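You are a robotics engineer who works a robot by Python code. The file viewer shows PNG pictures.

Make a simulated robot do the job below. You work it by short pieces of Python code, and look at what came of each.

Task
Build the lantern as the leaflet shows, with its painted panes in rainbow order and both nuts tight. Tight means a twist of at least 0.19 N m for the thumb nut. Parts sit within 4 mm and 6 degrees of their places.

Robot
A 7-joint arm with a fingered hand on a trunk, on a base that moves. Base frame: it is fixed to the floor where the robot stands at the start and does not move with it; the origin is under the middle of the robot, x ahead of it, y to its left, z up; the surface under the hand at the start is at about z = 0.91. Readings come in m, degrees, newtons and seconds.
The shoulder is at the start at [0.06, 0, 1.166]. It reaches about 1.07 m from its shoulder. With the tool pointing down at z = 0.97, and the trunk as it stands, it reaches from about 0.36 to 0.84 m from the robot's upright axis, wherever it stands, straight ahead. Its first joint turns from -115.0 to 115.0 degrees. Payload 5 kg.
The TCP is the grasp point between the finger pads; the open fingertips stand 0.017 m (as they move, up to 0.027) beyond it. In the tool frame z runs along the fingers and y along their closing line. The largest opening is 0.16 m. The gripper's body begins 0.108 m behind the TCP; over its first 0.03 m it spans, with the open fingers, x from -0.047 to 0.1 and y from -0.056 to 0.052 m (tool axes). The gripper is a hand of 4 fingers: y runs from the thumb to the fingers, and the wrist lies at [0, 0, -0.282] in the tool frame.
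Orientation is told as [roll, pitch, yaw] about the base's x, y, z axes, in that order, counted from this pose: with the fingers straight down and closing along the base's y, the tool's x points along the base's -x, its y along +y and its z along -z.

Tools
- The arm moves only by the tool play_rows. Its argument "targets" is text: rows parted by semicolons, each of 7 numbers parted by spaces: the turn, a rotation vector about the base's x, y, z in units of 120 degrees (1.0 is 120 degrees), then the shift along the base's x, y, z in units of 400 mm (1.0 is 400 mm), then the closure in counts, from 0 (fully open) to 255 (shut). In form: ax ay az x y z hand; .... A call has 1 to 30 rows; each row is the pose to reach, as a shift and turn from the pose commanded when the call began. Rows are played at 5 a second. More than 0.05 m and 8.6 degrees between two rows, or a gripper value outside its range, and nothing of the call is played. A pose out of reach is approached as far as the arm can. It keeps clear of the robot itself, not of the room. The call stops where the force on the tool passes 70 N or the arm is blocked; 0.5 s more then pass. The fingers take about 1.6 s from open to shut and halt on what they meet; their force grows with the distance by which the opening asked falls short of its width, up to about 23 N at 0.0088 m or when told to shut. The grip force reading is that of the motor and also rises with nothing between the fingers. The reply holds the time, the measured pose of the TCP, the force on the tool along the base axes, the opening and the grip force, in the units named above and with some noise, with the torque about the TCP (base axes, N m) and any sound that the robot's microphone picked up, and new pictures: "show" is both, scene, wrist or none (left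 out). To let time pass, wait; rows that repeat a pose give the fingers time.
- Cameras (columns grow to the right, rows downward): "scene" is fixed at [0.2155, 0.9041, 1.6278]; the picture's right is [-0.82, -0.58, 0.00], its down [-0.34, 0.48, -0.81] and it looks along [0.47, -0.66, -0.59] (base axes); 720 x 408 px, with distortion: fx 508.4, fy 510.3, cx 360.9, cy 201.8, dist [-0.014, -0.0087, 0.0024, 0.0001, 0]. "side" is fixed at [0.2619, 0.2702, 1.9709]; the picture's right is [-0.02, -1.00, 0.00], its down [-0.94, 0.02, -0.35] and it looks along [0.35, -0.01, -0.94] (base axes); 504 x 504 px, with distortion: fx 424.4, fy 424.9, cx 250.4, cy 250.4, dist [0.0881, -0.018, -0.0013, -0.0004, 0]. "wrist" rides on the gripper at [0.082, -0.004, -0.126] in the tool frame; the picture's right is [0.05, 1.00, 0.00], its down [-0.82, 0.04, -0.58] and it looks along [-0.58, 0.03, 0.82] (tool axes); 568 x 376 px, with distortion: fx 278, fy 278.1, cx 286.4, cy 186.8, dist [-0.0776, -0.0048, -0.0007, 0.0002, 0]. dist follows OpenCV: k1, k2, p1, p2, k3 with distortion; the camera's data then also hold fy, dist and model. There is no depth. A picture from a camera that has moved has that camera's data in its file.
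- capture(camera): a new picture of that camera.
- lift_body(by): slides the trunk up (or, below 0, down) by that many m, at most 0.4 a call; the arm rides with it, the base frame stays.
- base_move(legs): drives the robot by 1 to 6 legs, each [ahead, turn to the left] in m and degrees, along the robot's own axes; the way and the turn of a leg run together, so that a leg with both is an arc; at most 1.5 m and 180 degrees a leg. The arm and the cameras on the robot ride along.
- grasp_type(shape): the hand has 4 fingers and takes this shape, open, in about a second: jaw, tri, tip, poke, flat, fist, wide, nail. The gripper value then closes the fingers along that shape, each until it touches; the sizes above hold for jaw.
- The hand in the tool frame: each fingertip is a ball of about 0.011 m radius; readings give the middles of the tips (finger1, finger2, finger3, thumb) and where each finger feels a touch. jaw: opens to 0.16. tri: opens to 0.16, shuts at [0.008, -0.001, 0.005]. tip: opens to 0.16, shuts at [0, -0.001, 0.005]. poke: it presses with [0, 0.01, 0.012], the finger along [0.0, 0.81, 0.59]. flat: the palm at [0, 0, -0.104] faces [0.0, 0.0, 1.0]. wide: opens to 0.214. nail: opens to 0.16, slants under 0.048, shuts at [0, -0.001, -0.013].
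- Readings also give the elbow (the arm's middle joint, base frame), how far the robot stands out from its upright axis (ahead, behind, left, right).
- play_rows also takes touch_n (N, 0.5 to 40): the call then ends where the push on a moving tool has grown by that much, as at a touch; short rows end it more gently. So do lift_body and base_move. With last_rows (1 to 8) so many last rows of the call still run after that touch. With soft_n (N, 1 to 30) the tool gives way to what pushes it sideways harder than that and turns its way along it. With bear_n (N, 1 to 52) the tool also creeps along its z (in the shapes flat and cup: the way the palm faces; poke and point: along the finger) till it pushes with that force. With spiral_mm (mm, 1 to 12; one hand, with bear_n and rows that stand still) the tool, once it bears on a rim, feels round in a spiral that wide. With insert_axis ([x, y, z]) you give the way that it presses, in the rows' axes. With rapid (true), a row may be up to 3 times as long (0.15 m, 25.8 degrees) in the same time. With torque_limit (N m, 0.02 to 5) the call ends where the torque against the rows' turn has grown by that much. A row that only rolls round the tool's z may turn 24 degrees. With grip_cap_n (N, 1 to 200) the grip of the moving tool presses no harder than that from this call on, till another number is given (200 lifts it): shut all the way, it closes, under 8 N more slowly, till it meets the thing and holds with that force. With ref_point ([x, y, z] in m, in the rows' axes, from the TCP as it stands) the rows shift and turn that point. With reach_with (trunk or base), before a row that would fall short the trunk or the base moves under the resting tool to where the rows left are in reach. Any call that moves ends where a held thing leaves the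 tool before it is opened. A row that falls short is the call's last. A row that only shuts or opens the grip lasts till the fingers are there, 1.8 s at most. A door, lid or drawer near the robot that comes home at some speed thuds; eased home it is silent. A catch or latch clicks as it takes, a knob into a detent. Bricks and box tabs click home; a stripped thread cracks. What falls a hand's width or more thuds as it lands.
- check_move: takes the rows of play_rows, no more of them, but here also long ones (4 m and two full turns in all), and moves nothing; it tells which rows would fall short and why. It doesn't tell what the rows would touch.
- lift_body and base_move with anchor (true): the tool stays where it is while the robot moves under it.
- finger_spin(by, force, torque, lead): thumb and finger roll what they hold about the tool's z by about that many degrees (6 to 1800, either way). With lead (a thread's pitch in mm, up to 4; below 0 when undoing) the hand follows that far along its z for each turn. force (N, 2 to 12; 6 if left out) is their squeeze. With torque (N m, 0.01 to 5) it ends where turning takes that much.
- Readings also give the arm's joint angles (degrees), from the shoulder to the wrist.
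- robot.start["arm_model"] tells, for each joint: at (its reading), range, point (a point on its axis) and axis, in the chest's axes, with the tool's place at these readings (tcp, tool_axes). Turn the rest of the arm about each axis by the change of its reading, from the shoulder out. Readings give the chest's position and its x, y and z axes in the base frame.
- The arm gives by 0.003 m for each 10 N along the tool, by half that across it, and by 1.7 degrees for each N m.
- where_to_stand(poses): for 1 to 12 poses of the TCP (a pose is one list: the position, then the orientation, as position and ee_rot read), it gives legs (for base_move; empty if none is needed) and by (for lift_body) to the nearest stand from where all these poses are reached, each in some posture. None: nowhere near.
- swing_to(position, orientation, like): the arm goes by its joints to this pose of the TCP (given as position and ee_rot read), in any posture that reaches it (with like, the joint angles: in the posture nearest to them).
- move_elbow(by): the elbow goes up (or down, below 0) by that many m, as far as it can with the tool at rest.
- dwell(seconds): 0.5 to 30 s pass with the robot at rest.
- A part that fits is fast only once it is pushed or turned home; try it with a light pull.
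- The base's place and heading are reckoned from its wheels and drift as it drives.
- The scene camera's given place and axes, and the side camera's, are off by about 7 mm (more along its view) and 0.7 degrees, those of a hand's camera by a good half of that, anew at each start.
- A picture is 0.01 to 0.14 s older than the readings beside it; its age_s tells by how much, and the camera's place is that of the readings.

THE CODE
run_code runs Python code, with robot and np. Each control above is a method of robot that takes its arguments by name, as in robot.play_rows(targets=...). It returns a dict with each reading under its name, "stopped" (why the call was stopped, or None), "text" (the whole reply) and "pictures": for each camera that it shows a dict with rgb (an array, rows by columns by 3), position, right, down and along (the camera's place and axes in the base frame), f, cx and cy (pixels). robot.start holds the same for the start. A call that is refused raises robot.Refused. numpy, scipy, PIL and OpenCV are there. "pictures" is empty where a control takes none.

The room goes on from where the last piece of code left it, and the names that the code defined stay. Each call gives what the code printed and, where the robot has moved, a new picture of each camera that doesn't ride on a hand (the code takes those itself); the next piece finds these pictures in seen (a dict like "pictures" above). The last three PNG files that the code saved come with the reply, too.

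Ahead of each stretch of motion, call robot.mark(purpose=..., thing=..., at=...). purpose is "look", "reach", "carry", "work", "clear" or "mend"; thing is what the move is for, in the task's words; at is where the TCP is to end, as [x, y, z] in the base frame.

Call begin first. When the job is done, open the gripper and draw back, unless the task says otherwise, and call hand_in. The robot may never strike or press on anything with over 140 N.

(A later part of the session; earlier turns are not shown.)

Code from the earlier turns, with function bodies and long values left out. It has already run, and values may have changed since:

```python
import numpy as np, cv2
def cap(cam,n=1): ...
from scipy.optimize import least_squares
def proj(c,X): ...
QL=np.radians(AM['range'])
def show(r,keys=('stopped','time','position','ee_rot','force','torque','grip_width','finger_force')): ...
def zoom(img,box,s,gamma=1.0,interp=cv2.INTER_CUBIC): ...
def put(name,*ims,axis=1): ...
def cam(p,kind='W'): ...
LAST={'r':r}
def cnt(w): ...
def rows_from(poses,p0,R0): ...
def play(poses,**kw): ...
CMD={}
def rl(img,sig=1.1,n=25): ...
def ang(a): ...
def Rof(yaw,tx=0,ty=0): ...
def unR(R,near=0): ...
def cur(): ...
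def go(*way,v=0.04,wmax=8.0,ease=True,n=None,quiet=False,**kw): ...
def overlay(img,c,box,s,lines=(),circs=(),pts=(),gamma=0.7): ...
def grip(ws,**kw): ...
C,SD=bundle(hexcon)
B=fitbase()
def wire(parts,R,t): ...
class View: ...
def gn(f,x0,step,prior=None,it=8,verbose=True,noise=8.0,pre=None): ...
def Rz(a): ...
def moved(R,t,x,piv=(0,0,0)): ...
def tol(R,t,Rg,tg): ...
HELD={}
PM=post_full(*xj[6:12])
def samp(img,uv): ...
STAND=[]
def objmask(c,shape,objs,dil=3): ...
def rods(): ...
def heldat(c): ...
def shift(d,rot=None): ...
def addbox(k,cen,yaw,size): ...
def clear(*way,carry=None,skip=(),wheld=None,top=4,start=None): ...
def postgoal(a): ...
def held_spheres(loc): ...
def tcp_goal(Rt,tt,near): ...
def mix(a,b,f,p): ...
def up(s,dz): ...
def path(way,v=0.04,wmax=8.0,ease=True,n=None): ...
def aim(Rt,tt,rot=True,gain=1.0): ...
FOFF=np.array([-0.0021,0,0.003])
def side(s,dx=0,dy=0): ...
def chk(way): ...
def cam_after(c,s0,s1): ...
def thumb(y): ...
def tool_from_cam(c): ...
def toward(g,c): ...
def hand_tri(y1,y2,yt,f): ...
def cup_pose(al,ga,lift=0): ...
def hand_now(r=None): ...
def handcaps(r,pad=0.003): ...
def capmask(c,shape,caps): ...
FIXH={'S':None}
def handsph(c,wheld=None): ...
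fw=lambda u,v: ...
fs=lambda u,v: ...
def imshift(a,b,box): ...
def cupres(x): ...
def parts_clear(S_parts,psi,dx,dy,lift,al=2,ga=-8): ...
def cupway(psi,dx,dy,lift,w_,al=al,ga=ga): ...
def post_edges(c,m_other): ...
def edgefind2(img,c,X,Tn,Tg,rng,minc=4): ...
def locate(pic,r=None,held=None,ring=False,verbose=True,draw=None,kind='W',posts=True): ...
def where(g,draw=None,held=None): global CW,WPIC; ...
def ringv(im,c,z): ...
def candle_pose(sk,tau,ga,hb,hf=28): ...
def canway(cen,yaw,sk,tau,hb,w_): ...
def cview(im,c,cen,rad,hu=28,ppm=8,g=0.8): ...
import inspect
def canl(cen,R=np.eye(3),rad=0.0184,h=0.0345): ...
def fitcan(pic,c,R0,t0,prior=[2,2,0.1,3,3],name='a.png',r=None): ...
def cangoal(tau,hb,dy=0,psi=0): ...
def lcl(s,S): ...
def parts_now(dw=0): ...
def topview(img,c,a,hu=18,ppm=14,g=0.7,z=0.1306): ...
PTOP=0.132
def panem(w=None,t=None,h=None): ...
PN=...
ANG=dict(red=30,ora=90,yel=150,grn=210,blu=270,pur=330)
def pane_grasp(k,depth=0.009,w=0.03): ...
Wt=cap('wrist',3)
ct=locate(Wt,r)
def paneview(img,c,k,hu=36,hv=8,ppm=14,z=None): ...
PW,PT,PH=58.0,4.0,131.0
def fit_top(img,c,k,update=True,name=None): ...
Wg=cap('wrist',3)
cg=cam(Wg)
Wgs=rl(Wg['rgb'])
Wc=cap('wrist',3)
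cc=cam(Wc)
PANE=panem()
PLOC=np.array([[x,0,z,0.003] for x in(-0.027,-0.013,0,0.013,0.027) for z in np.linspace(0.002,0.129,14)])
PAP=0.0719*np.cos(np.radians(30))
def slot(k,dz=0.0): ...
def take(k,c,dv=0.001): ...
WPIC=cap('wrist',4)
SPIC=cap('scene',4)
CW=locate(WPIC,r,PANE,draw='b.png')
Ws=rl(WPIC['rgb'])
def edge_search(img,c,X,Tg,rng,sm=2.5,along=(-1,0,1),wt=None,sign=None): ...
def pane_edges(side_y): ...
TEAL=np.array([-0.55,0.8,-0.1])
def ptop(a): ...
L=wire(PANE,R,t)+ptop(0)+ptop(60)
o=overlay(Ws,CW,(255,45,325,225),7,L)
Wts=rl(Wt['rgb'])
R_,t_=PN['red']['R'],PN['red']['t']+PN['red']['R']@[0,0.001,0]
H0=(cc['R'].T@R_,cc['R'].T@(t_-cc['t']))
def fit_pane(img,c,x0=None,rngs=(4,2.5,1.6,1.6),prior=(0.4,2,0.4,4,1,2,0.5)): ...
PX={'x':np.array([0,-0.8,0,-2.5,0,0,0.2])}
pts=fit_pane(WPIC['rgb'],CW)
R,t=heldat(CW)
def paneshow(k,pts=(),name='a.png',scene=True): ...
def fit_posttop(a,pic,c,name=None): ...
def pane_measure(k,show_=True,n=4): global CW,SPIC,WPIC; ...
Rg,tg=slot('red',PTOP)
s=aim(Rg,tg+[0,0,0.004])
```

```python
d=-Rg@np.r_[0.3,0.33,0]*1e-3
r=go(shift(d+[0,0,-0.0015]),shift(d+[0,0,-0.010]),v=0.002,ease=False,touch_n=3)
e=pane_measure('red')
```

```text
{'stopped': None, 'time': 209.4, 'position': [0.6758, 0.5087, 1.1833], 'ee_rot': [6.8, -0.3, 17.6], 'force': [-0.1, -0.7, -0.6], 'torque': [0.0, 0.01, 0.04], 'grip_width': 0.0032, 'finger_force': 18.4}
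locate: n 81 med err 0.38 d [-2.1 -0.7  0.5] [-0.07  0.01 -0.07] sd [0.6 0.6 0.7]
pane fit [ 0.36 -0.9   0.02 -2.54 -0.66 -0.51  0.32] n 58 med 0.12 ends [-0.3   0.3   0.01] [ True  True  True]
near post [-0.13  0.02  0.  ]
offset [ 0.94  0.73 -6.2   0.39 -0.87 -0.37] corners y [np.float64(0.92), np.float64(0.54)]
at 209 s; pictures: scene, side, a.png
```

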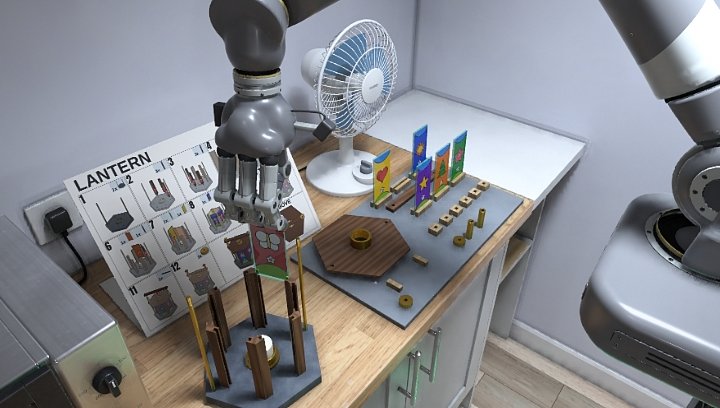

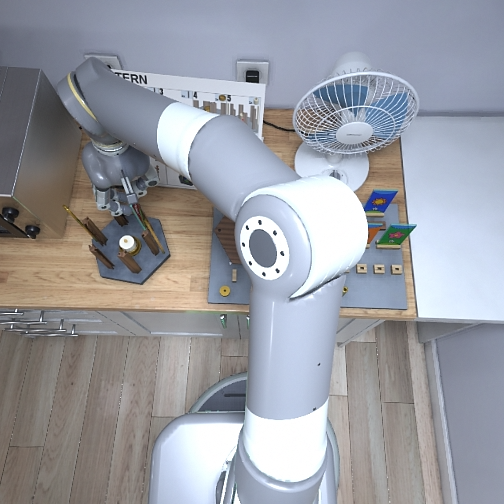

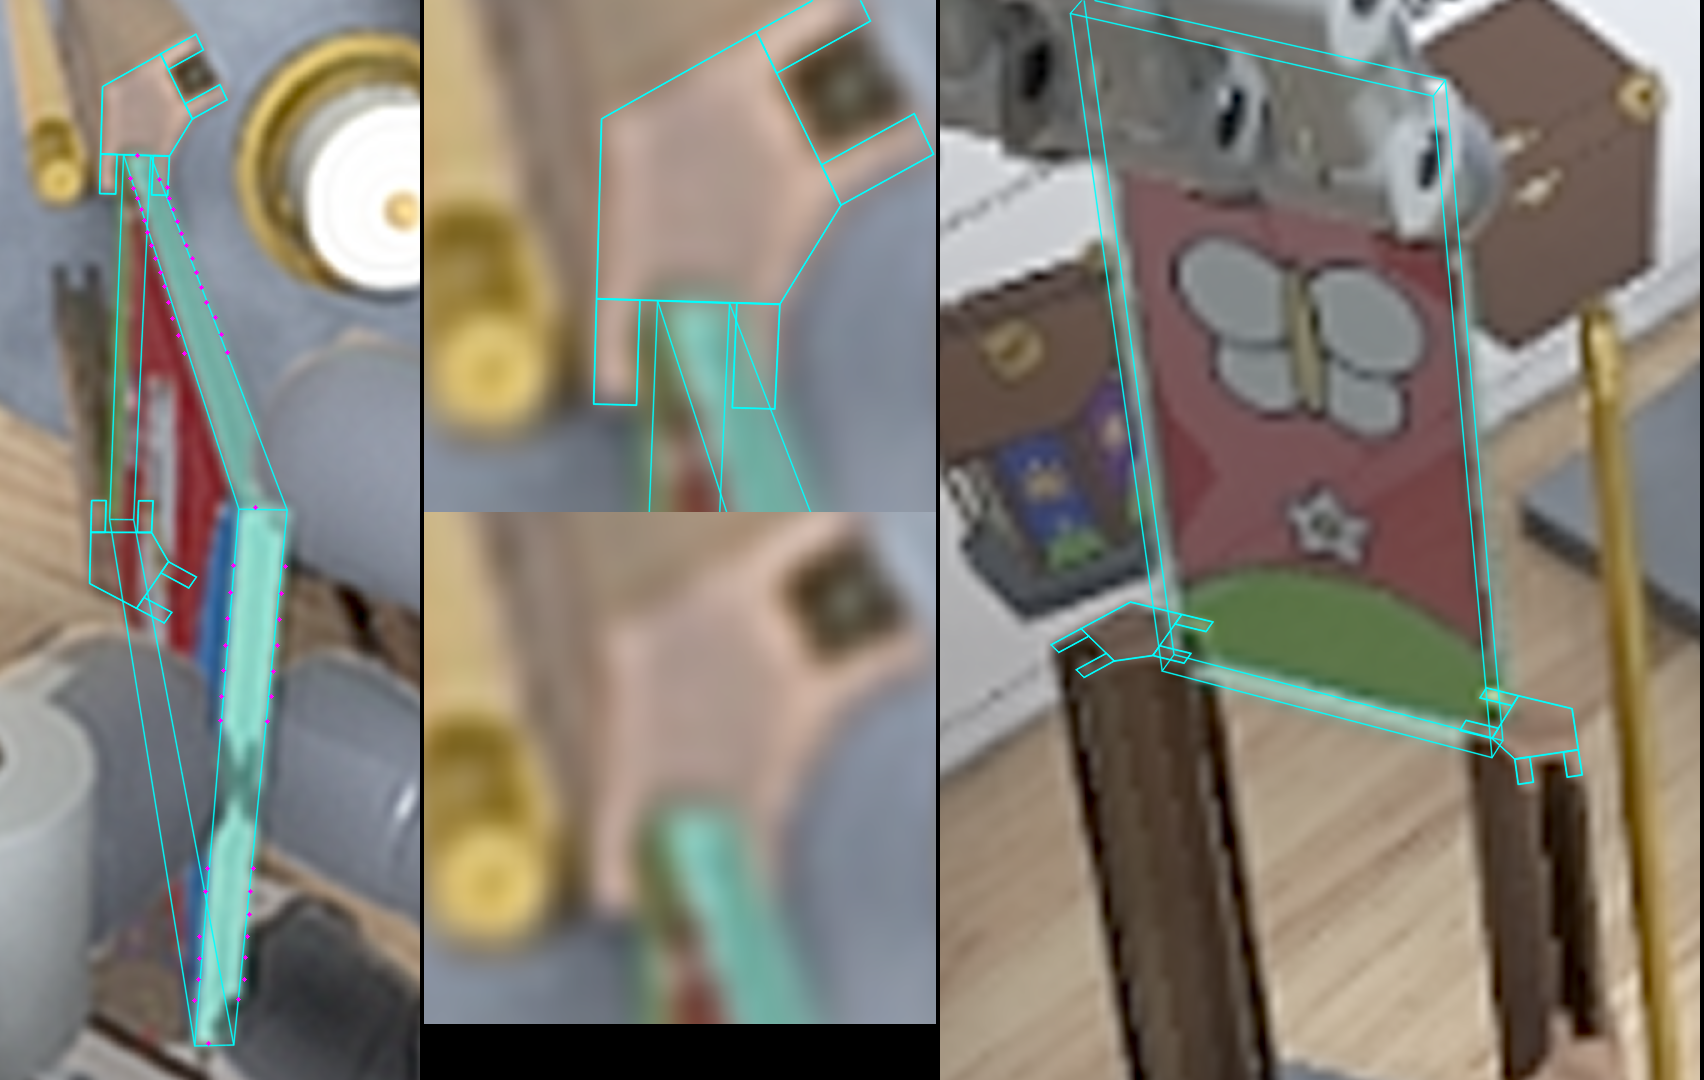

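```python
PX['x'][4]=0.0; PX['x'][0]=0.15
R,t=moved(CW['R']@H0[0],CW['R']@H0[1]+CW['t'],PX['x'],(0,0,0.122)); HELD['R'],HELD['t']=CW['R'].T@R,CW['R'].T@(t-CW['t'])
def slide_goal(k,dz):
    Rg,tg=slot(k,dz); R,t=heldat(CW); d=tg+[0,0,0.122]-(t+R@[0,0,0.122]); return d
d=slide_goal('red',0.0235); print(Rg.T@d*1e3)
robot.mark(purpose='work',thing='red pane',at=[float(v) for v in CMD['p']+d])
r=go(shift(d),v=0.005,ease=False,touch_n=4)
print(r['fingertips'],r['touch'])
WPIC=cap('wrist',3); SPIC=cap('scene',3); CW=locate(WPIC,r,PANE); R,t=heldat(CW); print(tol(R,t,*slot('red')))
L=wire(PANE,R,t)+ptop(0)+ptop(60)
put('a.png',overlay(rl(WPIC['rgb']),CW,(200,30,400,250),4,L),zoom(SPIC['rgb'],(190,190,330,400),5,0.7))
```

```text
[   1.1232    0.105  -102.2848]
{'stopped': None, 'time': 214.1, 'position': [0.6776, 0.5094, 1.0818], 'ee_rot': [6.8, -0.2, 17.6], 'force': [-0.1, -0.2, -1.1], 'torque': [0.01, 0.01, 0.0], 'grip_width': 0.0032, 'finger_force': 18.0}
[[0.0307, 0.0107, 0.0055], [-0.0001, 0.0111, 0.0054], [-0.0303, 0.0102, 0.0049], [0.0001, -0.0114, 0.0025]] [[0.0287, 0.0019, 0.0031], [-0.0001, 0.002, 0.005], [-0.0289, 0.0017, 0.0038], [-0.0003, -0.0014, 0.0038]]
locate: n 70 med err 0.25 d [-1.9 -0.1 -2. ] [-0.08  0.02 -0.05] sd [0.4 0.5 0.5]
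[-0.4518  0.1409 23.2785  0.4551 -0.1696 -0.3846]
at 214 s; pictures: scene, side, a.png
```

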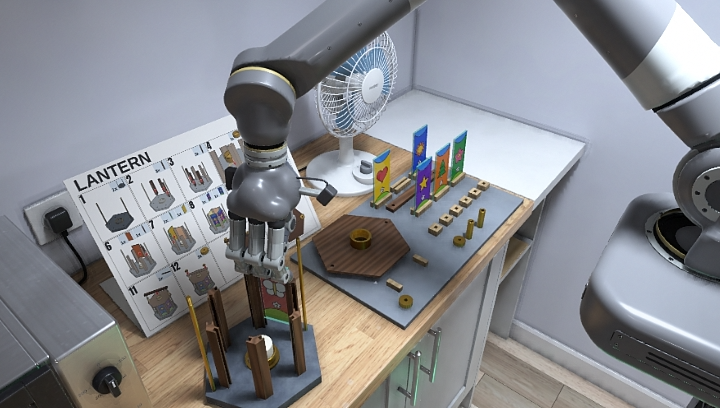

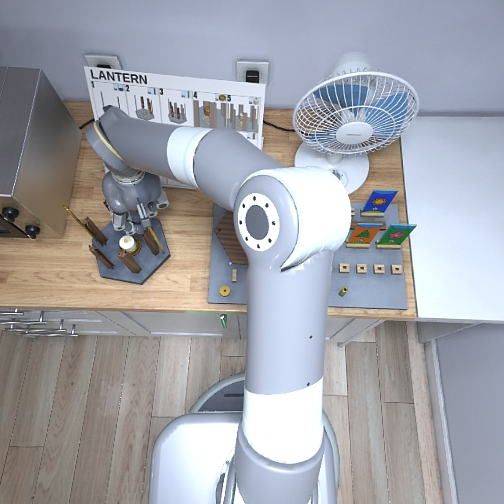

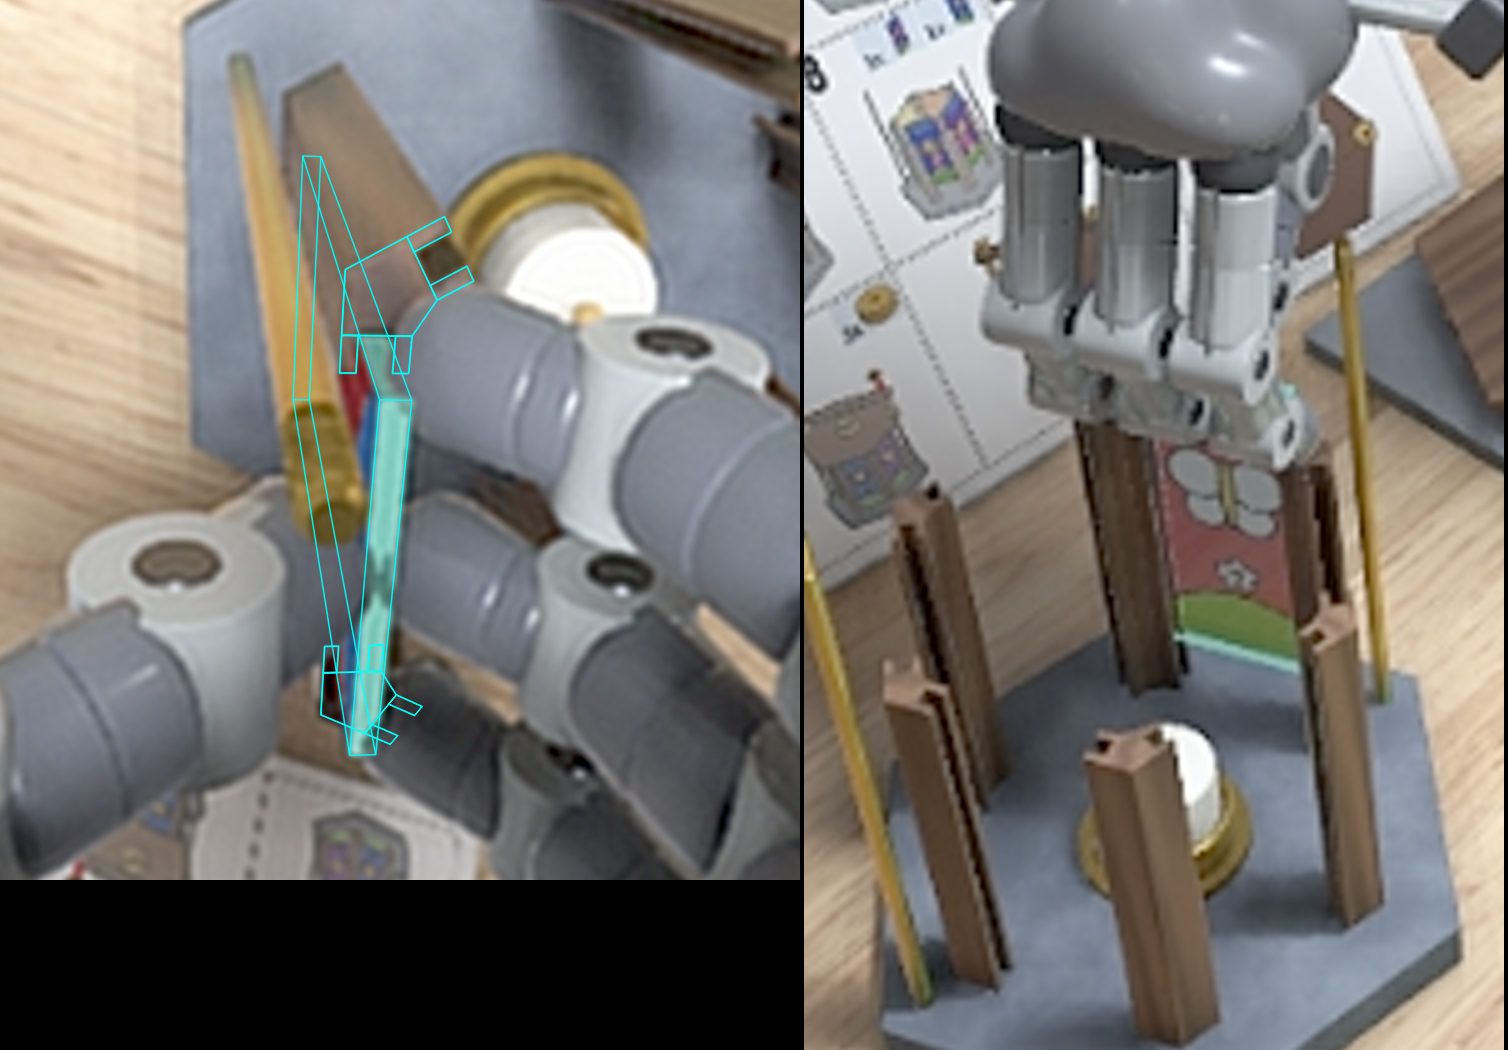

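```python
robot.mark(purpose='clear',thing='red pane',at=[float(v) for v in CMD['p']+[0,0,0.08]])
r=grip((0.012,0.022))
print(r['text'][:400])
WPIC=cap('wrist',3); SPIC=cap('scene',3); CW=locate(WPIC,r)
L=wire(PANE,*slot('red'))+ptop(0)+ptop(60)
put('a.png',overlay(rl(WPIC['rgb']),CW,(200,30,400,250),4,L),overlay(SPIC['rgb'],C['S'],(190,190,330,400),5,L))
```

```text
{'stopped': None, 'time': 215.5, 'position': [0.6778, 0.5096, 1.0819], 'ee_rot': [6.8, -0.3, 17.6], 'force': [-0.1, -0.5, -0.3], 'torque': [0.04, 0.0, -0.02], 'grip_width': 0.0225, 'finger_force': 0.1}
[[0.0299, 0.0214, 0.0067], [0.0002, 0.0211, 0.0061], [-0.0301, 0.0215, 0.0059], [0.0, -0.0233, 0.0046]] {}
time: 215.5
position: [0.6778, 0.5096, 1.0819]
ee_rot: [6.8, -0.3, 17.6]
force: [-0.1, -0.5, -0.3]
mean force: [-0.3, 0.1, -0.22]
torque: [0.04, 0.0, -0.02]
grip_width: 0.0225
finger_force: 0.1
shape: jaw
fingertips: [[0.0299, 0.0214, 0.0067], [0.0002, 0.0211, 0.0061], [-0.0301, 0.0215, 0.0059], [0.0, -0.0233, 0.0046]]
joint angles: [9.4, 48.3, 48.0, 94.5, -51.4, 61.7, -76.3]
elbow: [0.4518, 0.221
locate: n 72 med err 0.23 d [-1.7  0.1 -2.4] [-0.08  0.   -0.07] sd [0.4 0.5 0.6]
at 215 s; pictures: scene, side, a.png
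```

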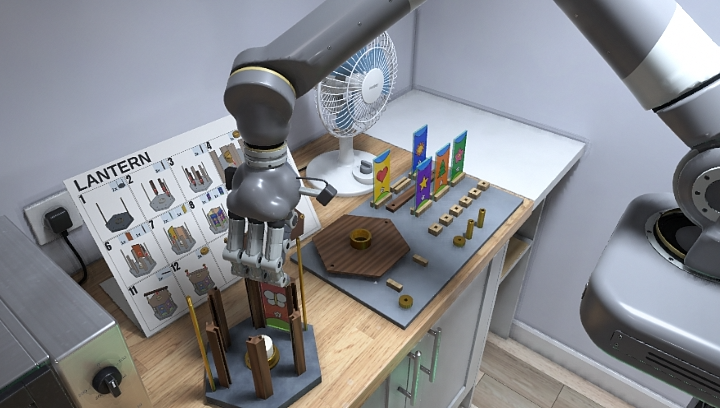

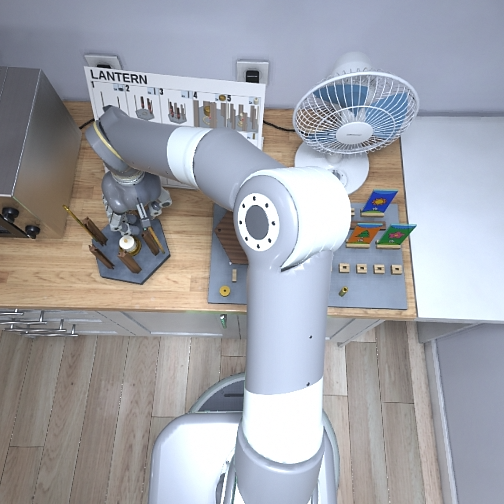

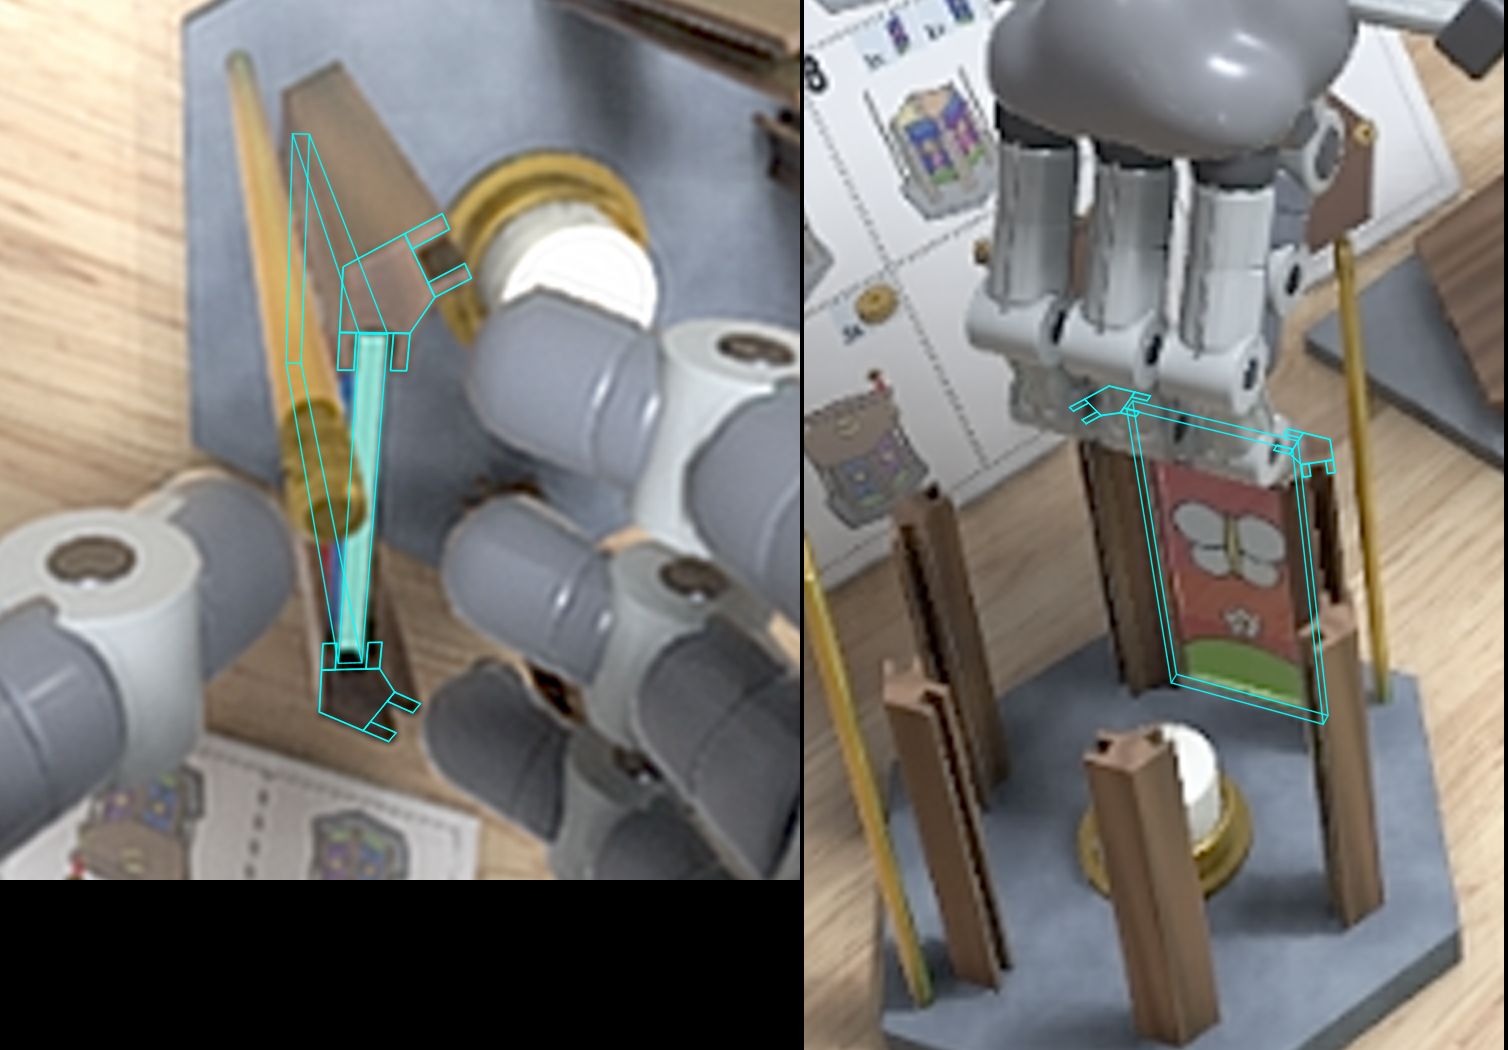

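```python
def placed_pane(k):
    R,t=slot(k); STAND.append((panem(h=130.5),R,t)); addbox('L'+k,t+[0,0,0.065],np.degrees(np.arctan2(R[1,0],R[0,0])),[0.058,0.004,0.131])
FLIP={'ora':True}
def slot(k,dz=0.0): return Rz(B[3]+ANG[k]+(-90 if FLIP.get(k) else 90)), B[:3]+PAP*ang(B[3]+ANG[k])+[0,0,dz]
placed_pane('red')
src=inspect.getsource(pane_measure).replace("ANG[k]-30","ANG[k]+(30 if FLIP.get(k) else -30)"); exec(src)
TX=-6.0; PIN=np.array([0,0.0005,0.005]); FIXH['S']=None
PN['ora']['R']=Rz(86.6)
g=pane_grasp('ora',w=0.022); s0=cur(); print(g)
w1=up(side(s0,-0.004,0),0.07); w2=mix(s0,g,0.15,[0.70,0.44,1.16]); w3=mix(s0,g,1,[0.66,0.03,1.105]); w4=up(g,0.024)
clear(w1,w2,w3,w4,g,top=6); chk([w1,w2,w3,w4,g,up(g,0.15)])
```

```text
[  0.655   -0.0252   1.0499  86.6     -6.       0.     220.    ]
clear: hand-rod0 9mm @0.15 [28.0, 21.0, 8.0]; hand-ora 9mm @0.98 [-32.0, 21.0, 8.0]; hand-post60 13mm @0.00 [-32.0, 21.0, 8.0]; hand-post0 14mm @0.00 [28.0, 21.0, 8.0]; hand-Lred 15mm @0.00 [-2.0, -24.0, 7.0]; hand-grn 16mm @0.98 [28.0, 21.0, 8.0]
would fall short: row 7, 8, 9, 10 (row 7: joint 7 at its end (1 is at the shoulder); short by 0.055 m and 8.0 degrees; another posture of the arm reaches the last pose; with reach_with the robot looks for a place from which the rows are in reach)
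at 215 s; pictures: scene, side
```

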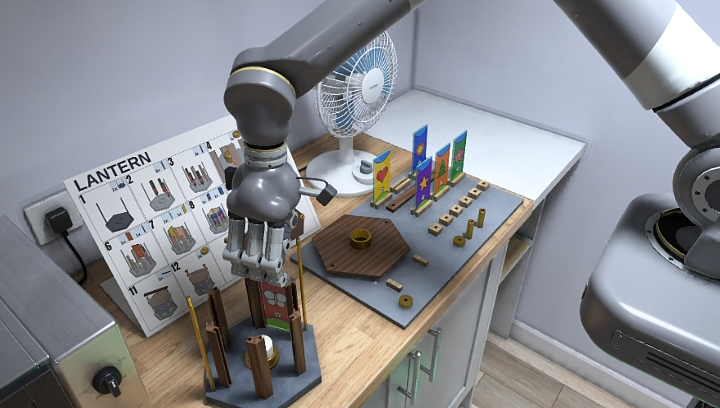

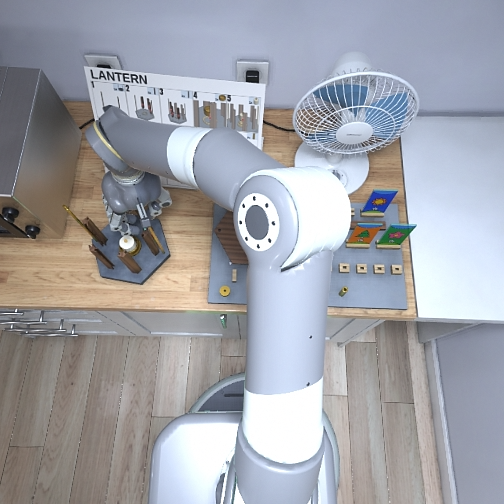

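```python
FLIP={}
PN['ora']['R']=Rz(-93.4)
def pane_place(k,yaw,dz):
    R,t=slot(k,dz); Rt=Rof(yaw,-6.5,0); return np.r_[t+[0,0,0.122]-Rt@(PIN+FOFF),yaw,-6.5,0,255]
g=pane_grasp('ora',w=0.022); print(g)
w1=up(s0,0.075); w2=mix(s0,g,0.15,[0.695,0.43,1.16]); w3=mix(s0,g,1,[0.66,0.02,1.10]); w4=up(g,0.024)
clear(w1,w2,w3,w4,g,top=6)
for yaw in(77.6,-282.4):
    p=pane_place('ora',yaw,PTOP+0.01); rows=[w2,w4,g,up(g,0.15),p,up(p,-0.12)]
    t=robot.check_move(targets=rows_from(path([cur()]+rows,0.15,25,False)[:30],CMD['p'],CMD['R']))['text']; print(yaw,t.split('\nfingertips')[0])
print(QL)
```

```text
[  0.6526  -0.0208   1.0499 -93.4     -6.       0.     220.    ]
clear: hand-ora 9mm @0.98 [-32.0, 21.0, 8.0]; hand-rod0 10mm @0.17 [28.0, 21.0, 8.0]; hand-post60 13mm @0.00 [-32.0, 21.0, 8.0]; hand-post0 14mm @0.00 [28.0, 21.0, 8.0]; hand-Lred 15mm @0.00 [-2.0, -24.0, 7.0]; hand-pur 16mm @0.98 [28.0, 21.0, 8.0]
77.6 every row is in reach
-282.4 would fall short: row 10, 11, 12, 13 (row 10: joint 7 at its end (1 is at the shoulder); short by 0.02 m and 87.0 degrees; another posture of the arm reaches the last pose; with reach_with the robot looks for a place from which the rows are in reach)
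[[-1.9548  1.9548]
 [-0.3142  2.7053]
 [-2.5656  2.5656]
 [ 0.0349  2.5656]
 [-2.8623  2.8623]
 [-2.8623  2.8623]
 [-3.002   3.002 ]]
at 215 s; pictures: scene, side
```

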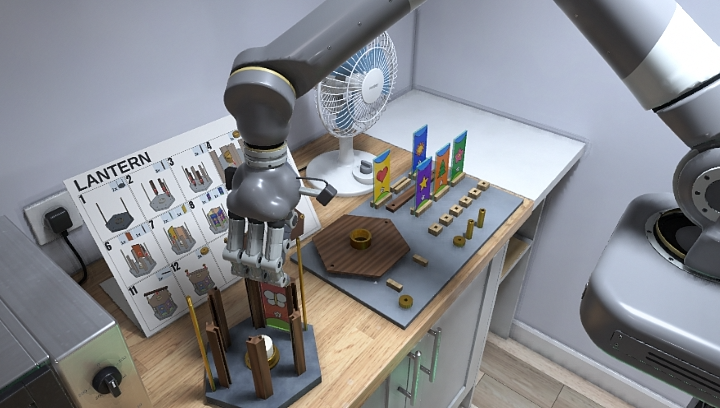

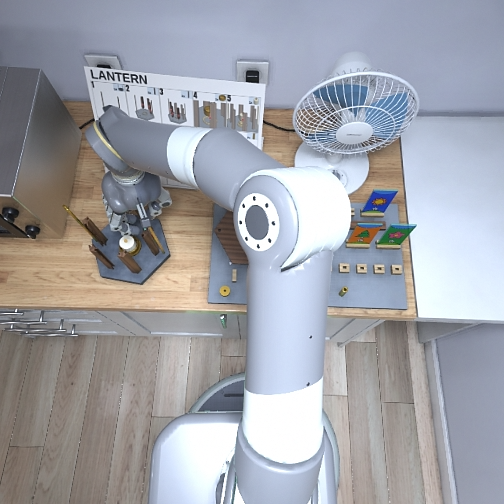

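```python
def pane_look(k,name='a.png'):
    global Wg,cg,Wgs
    Wg=cap('wrist',3); cg=cam(Wg); Wgs=rl(Wg['rgb']); fit_top(Wgs,cg,k,name='b.png')
    g=pane_grasp(k,w=0.022); p,Rt=tool_from_cam(cg); print('off',(Rz(g[3]).T@(p-g[:3])*1e3).round(1),(unR(Rt,g[3])-g[3:6]).round(2))
    put(name,overlay(Wgs,cg,(200,40,380,260),4,wire(panem(),PN[k]['R'],PN[k]['t']))); return g
w1=up(s0,0.08); w2=mix(s0,g,0.15,[0.70,0.43,1.165])
robot.mark(purpose='reach',thing='orange pane',at=[float(v) for v in g[:3]])
r=go(w1,w2,w3,w4,v=0.04,ease='soft')
g=pane_look('ora')
```

```text
{'stopped': None, 'time': 220.5, 'position': [0.6525, -0.0205, 1.0756], 'ee_rot': [6.1, -0.2, -93.3], 'force': [-0.3, -0.2, 0.3], 'torque': [0.0, 0.01, 0.04], 'grip_width': 0.0224, 'finger_force': 0.0}
ora ends -27.0 31.0 width 58.0 centre 2.00 -0.06 yaw -0.13 thick 3.6
off [-1.9 -1.6 26.4] [ 0.18 -0.01 -0.16]
at 220 s; pictures: scene, side, b.png, a.png
```

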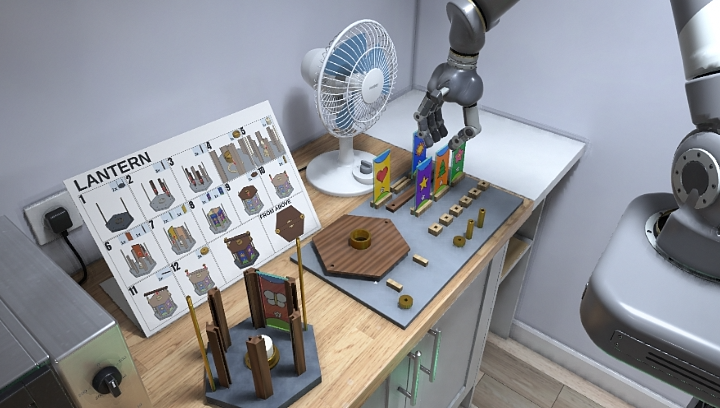

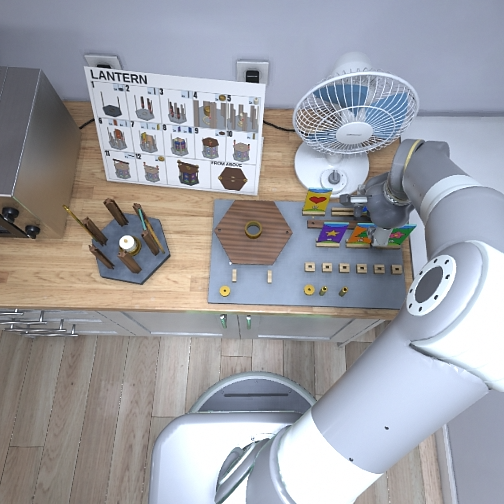

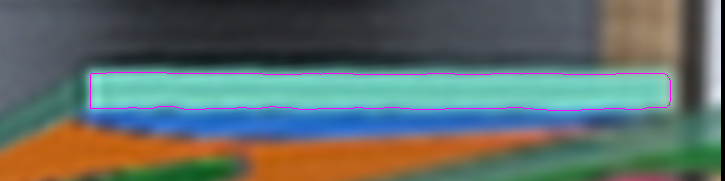

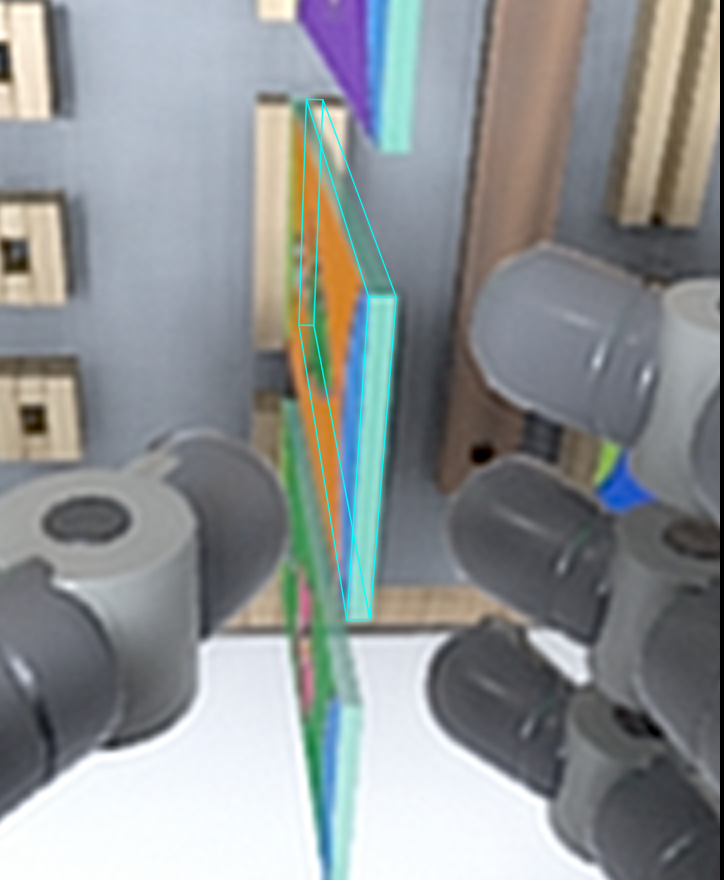

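```python
def pane_pick(k):
    global g,cc,H0,Wc
    s=toward(g,cg); s[3:6]=cur()[3:6]
    r=go(up(s,0.012),s,v=0.005,ease=False,touch_n=4)
    if r['stopped']: return False
    g=pane_look(k); p,Rt=tool_from_cam(cg); off=Rz(g[3]).T@(p-g[:3])
    if np.abs(off).max()>0.003: return False
    d=-Rz(g[3])@[off[0]*0.7 if abs(off[0])>0.0007 else 0,off[1]*0.7 if abs(off[1])>0.0012 else 0,0]; s3=shift(d); cc=cam_after(cg,cur(),s3)
    r=play([(s3[:3],Rof(*s3[3:6]),cnt(x)) for x in(0.014,0.008,0.003,0.0,0.0)]); show(r); print(r['fingertips'],r.get('touch'))
    take(k,cc,0.0); H0=(HELD['R'].copy(),HELD['t'].copy())
    Wc=cap('wrist',3); PX['x']=np.array([0,0,0,-1.4,0,0,0.3]); pts=fit_pane(Wc['rgb'],cc,prior=(1,2,0.6,4,0.01,2,0.5))
    put('a.png',overlay(rl(Wc['rgb']),cc,(230,40,350,240),5,wire(PANE,*heldat(cc)))); return True
pane_pick('ora')
```

```text
{'stopped': None, 'time': 222.2, 'position': [0.6537, -0.023, 1.0491], 'ee_rot': [6.1, -0.3, -93.3], 'force': [0.9, -1.2, 0.3], 'torque': [-0.02, 0.01, -0.01], 'grip_width': 0.0224, 'finger_force': 0.0}
ora ends -29.8 27.9 width 57.7 centre -0.95 0.70 yaw -0.05 thick 3.6
off [ 0.6  0.7 -1.7] [ 0.25 -0.03 -0.22]
{'stopped': None, 'time': 224.8, 'position': [0.654, -0.0231, 1.0489], 'ee_rot': [6.1, -0.2, -93.3], 'force': [0.1, 0.1, 0.1], 'torque': [0.02, -0.02, 0.02], 'grip_width': 0.0058, 'finger_force': 18.1}
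[[0.0307, 0.0115, 0.005], [0.0, 0.0102, 0.005], [-0.03, 0.0107, 0.0052], [-0.0004, -0.011, 0.0026]] [[0.0287, 0.0036, 0.0034], [-0.0004, 0.0031, 0.0047], [-0.0284, 0.0032, 0.0049], [0.0008, -0.0018, 0.0035]]
pane fit [-0.4   0.54  0.33 -2.53  0.    0.21  0.16] n 50 med 0.24 ends [-0.09  0.07 -0.91] [ True  True  True]
at 225 s; pictures: scene, side, b.png, a.png
```

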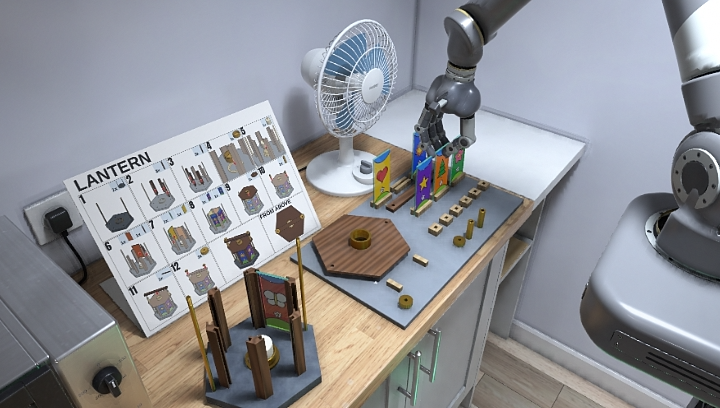

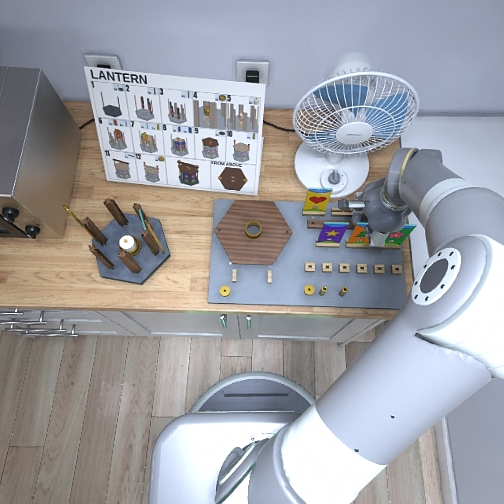

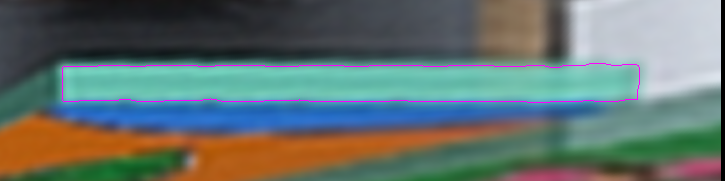

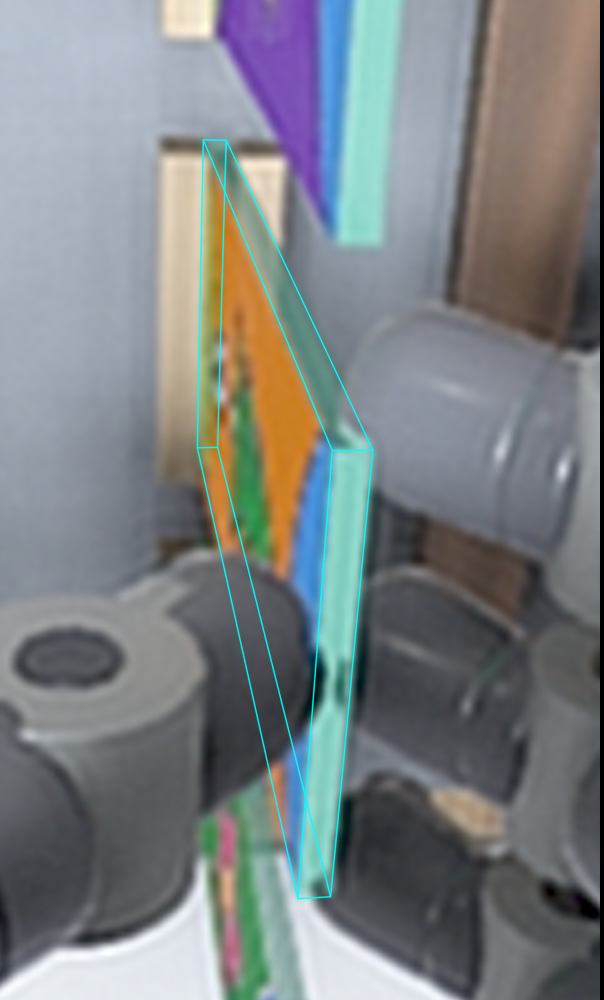

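```python
def pane_carry(k,name,yaw,mids,dz=0.010):
    global g,Rg,tg
    Rg,tg=slot(k,PTOP); g=tcp_goal(Rg,tg+[0,0,dz],yaw); FIXH['S']=hand_now(); CS=held_spheres(PLOC); s0=cur()
    way=mids(s0,g)+[up(g,0.012),g]
    m=clear(*way[1:],start=way[0],carry=CS,top=6,skip=[('held','post%d'%(a%360)) for a in(ANG[k]-30,ANG[k]+30)]); ok=chk(way+[up(g,-0.12)]); FIXH['S']=None
    if m<0.008 or not ok: print('not moved'); return None
    robot.mark(purpose='carry',thing=name,at=[float(v) for v in up(g,-0.12)[:3]])
    r=go(*way,v=0.035,wmax=8.3,ease='soft'); return pane_measure(k)
e=pane_carry('ora','orange pane',77.6,lambda s0,g:[up(s0,0.024),up(side(s0,0,-0.022),0.075),mix(s0,g,0.08,[0.64,0.04,1.20]),mix(s0,g,0.92,[0.725,0.50,1.225])])
```

```text
clear: hand-grn 16mm @0.00 [-32.0, 11.0, 8.0]; held-Lred 16mm @0.99 [26.0, -17.0, 125.0]; held-grn 18mm @0.00 [-28.0, -3.0, 28.0]; hand-pur 18mm @0.00 [28.0, 12.0, 8.0]; held-pur 18mm @0.18 [-1.0, -17.0, 125.0]; held-table 27mm @0.00 [-28.0, -17.0, 125.0]
every row is in reach
{'stopped': None, 'time': 231.3, 'position': [0.7226, 0.5559, 1.2006], 'ee_rot': [8.5, -0.6, 77.4], 'force': [-0.8, -0.4, -1.6], 'torque': [-0.02, 0.02, 0.01], 'grip_width': 0.0056, 'finger_force': 18.1}
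locate: n 56 med err 0.31 d [-0.4 -2.7 -1.2] [-0.05  0.01 -0.06] sd [0.7 0.7 1. ]
pane fit [-0.37  0.22  0.2  -3.09  0.44 -0.18  0.18] n 59 med 0.21 ends [-0.73 -0.43 -0.06] [ True  True  True]
near post [0.51 0.21 0.  ]
offset [-2.88 -2.71 11.51 -0.73  0.12 -0.38] corners y [np.float64(-2.52), np.float64(-2.91)]
at 231 s; pictures: scene, side, a.png
```

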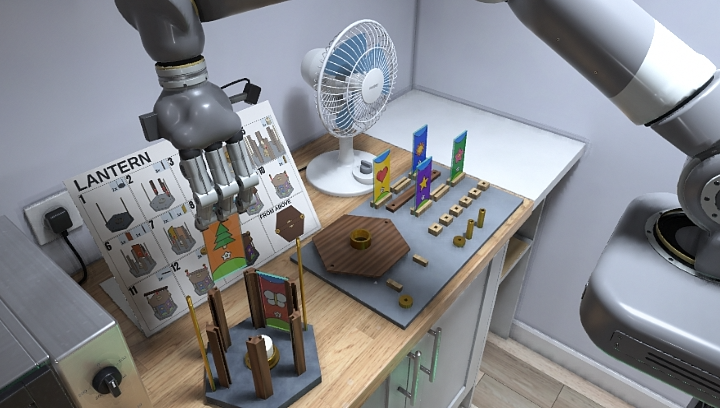

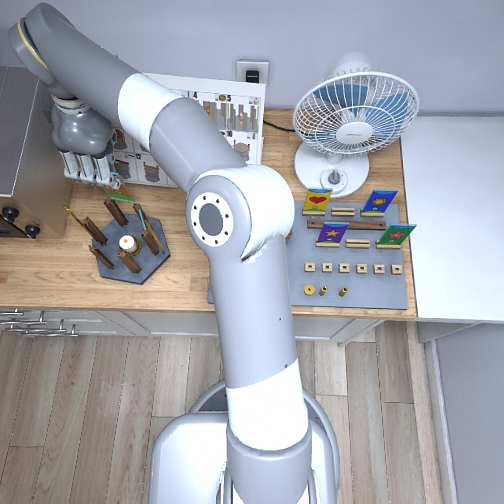

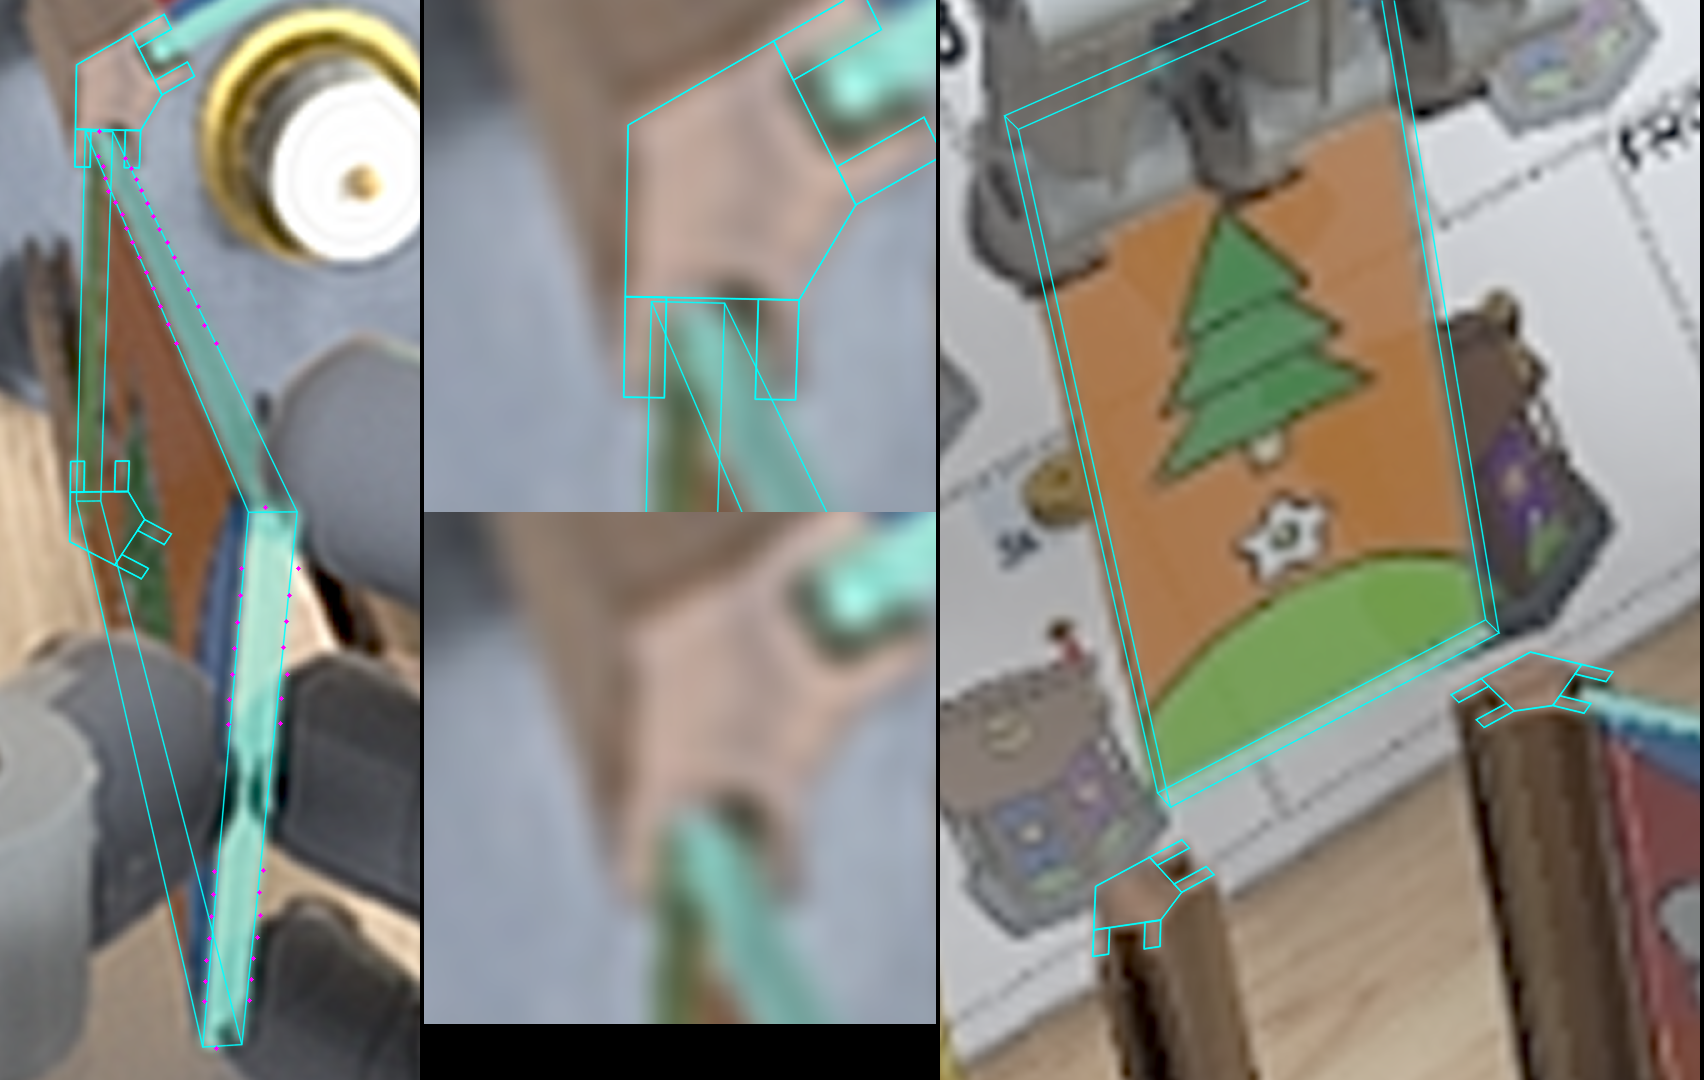

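```python
def pane_near(k,e,dz=3.5,rot=False):
    Rg,tg=slot(k,PTOP)
    if rot: s=aim(Rg,tg+[0,0,dz*1e-3])
    else: s=shift(-Rg@np.r_[e[:2],e[2]-dz]*1e-3)
    r=go(s,n=3 if not rot else 4,ease=False); return pane_measure(k)
e=pane_near('ora',e)
```

```text
{'stopped': None, 'time': 232.4, 'position': [0.7194, 0.5591, 1.1919], 'ee_rot': [8.5, -0.6, 77.4], 'force': [0.3, -0.7, -0.4], 'torque': [0.04, -0.01, 0.03], 'grip_width': 0.0056, 'finger_force': 18.0}
locate: n 67 med err 0.37 d [-1.  -2.6 -2.4] [-0.05  0.01 -0.09] sd [0.6 0.6 0.7]
pane fit [-0.33  0.22  0.23 -3.13  0.61 -0.14  0.19] n 59 med 0.21 ends [-0.92 -0.44 -0.06] [ True  True  True]
near post [0.3  0.21 0.  ]
offset [-0.09 -0.64  3.54 -0.75  0.25 -0.37] corners y [np.float64(-0.45), np.float64(-0.83)]
at 232 s; pictures: scene, side, a.png
```

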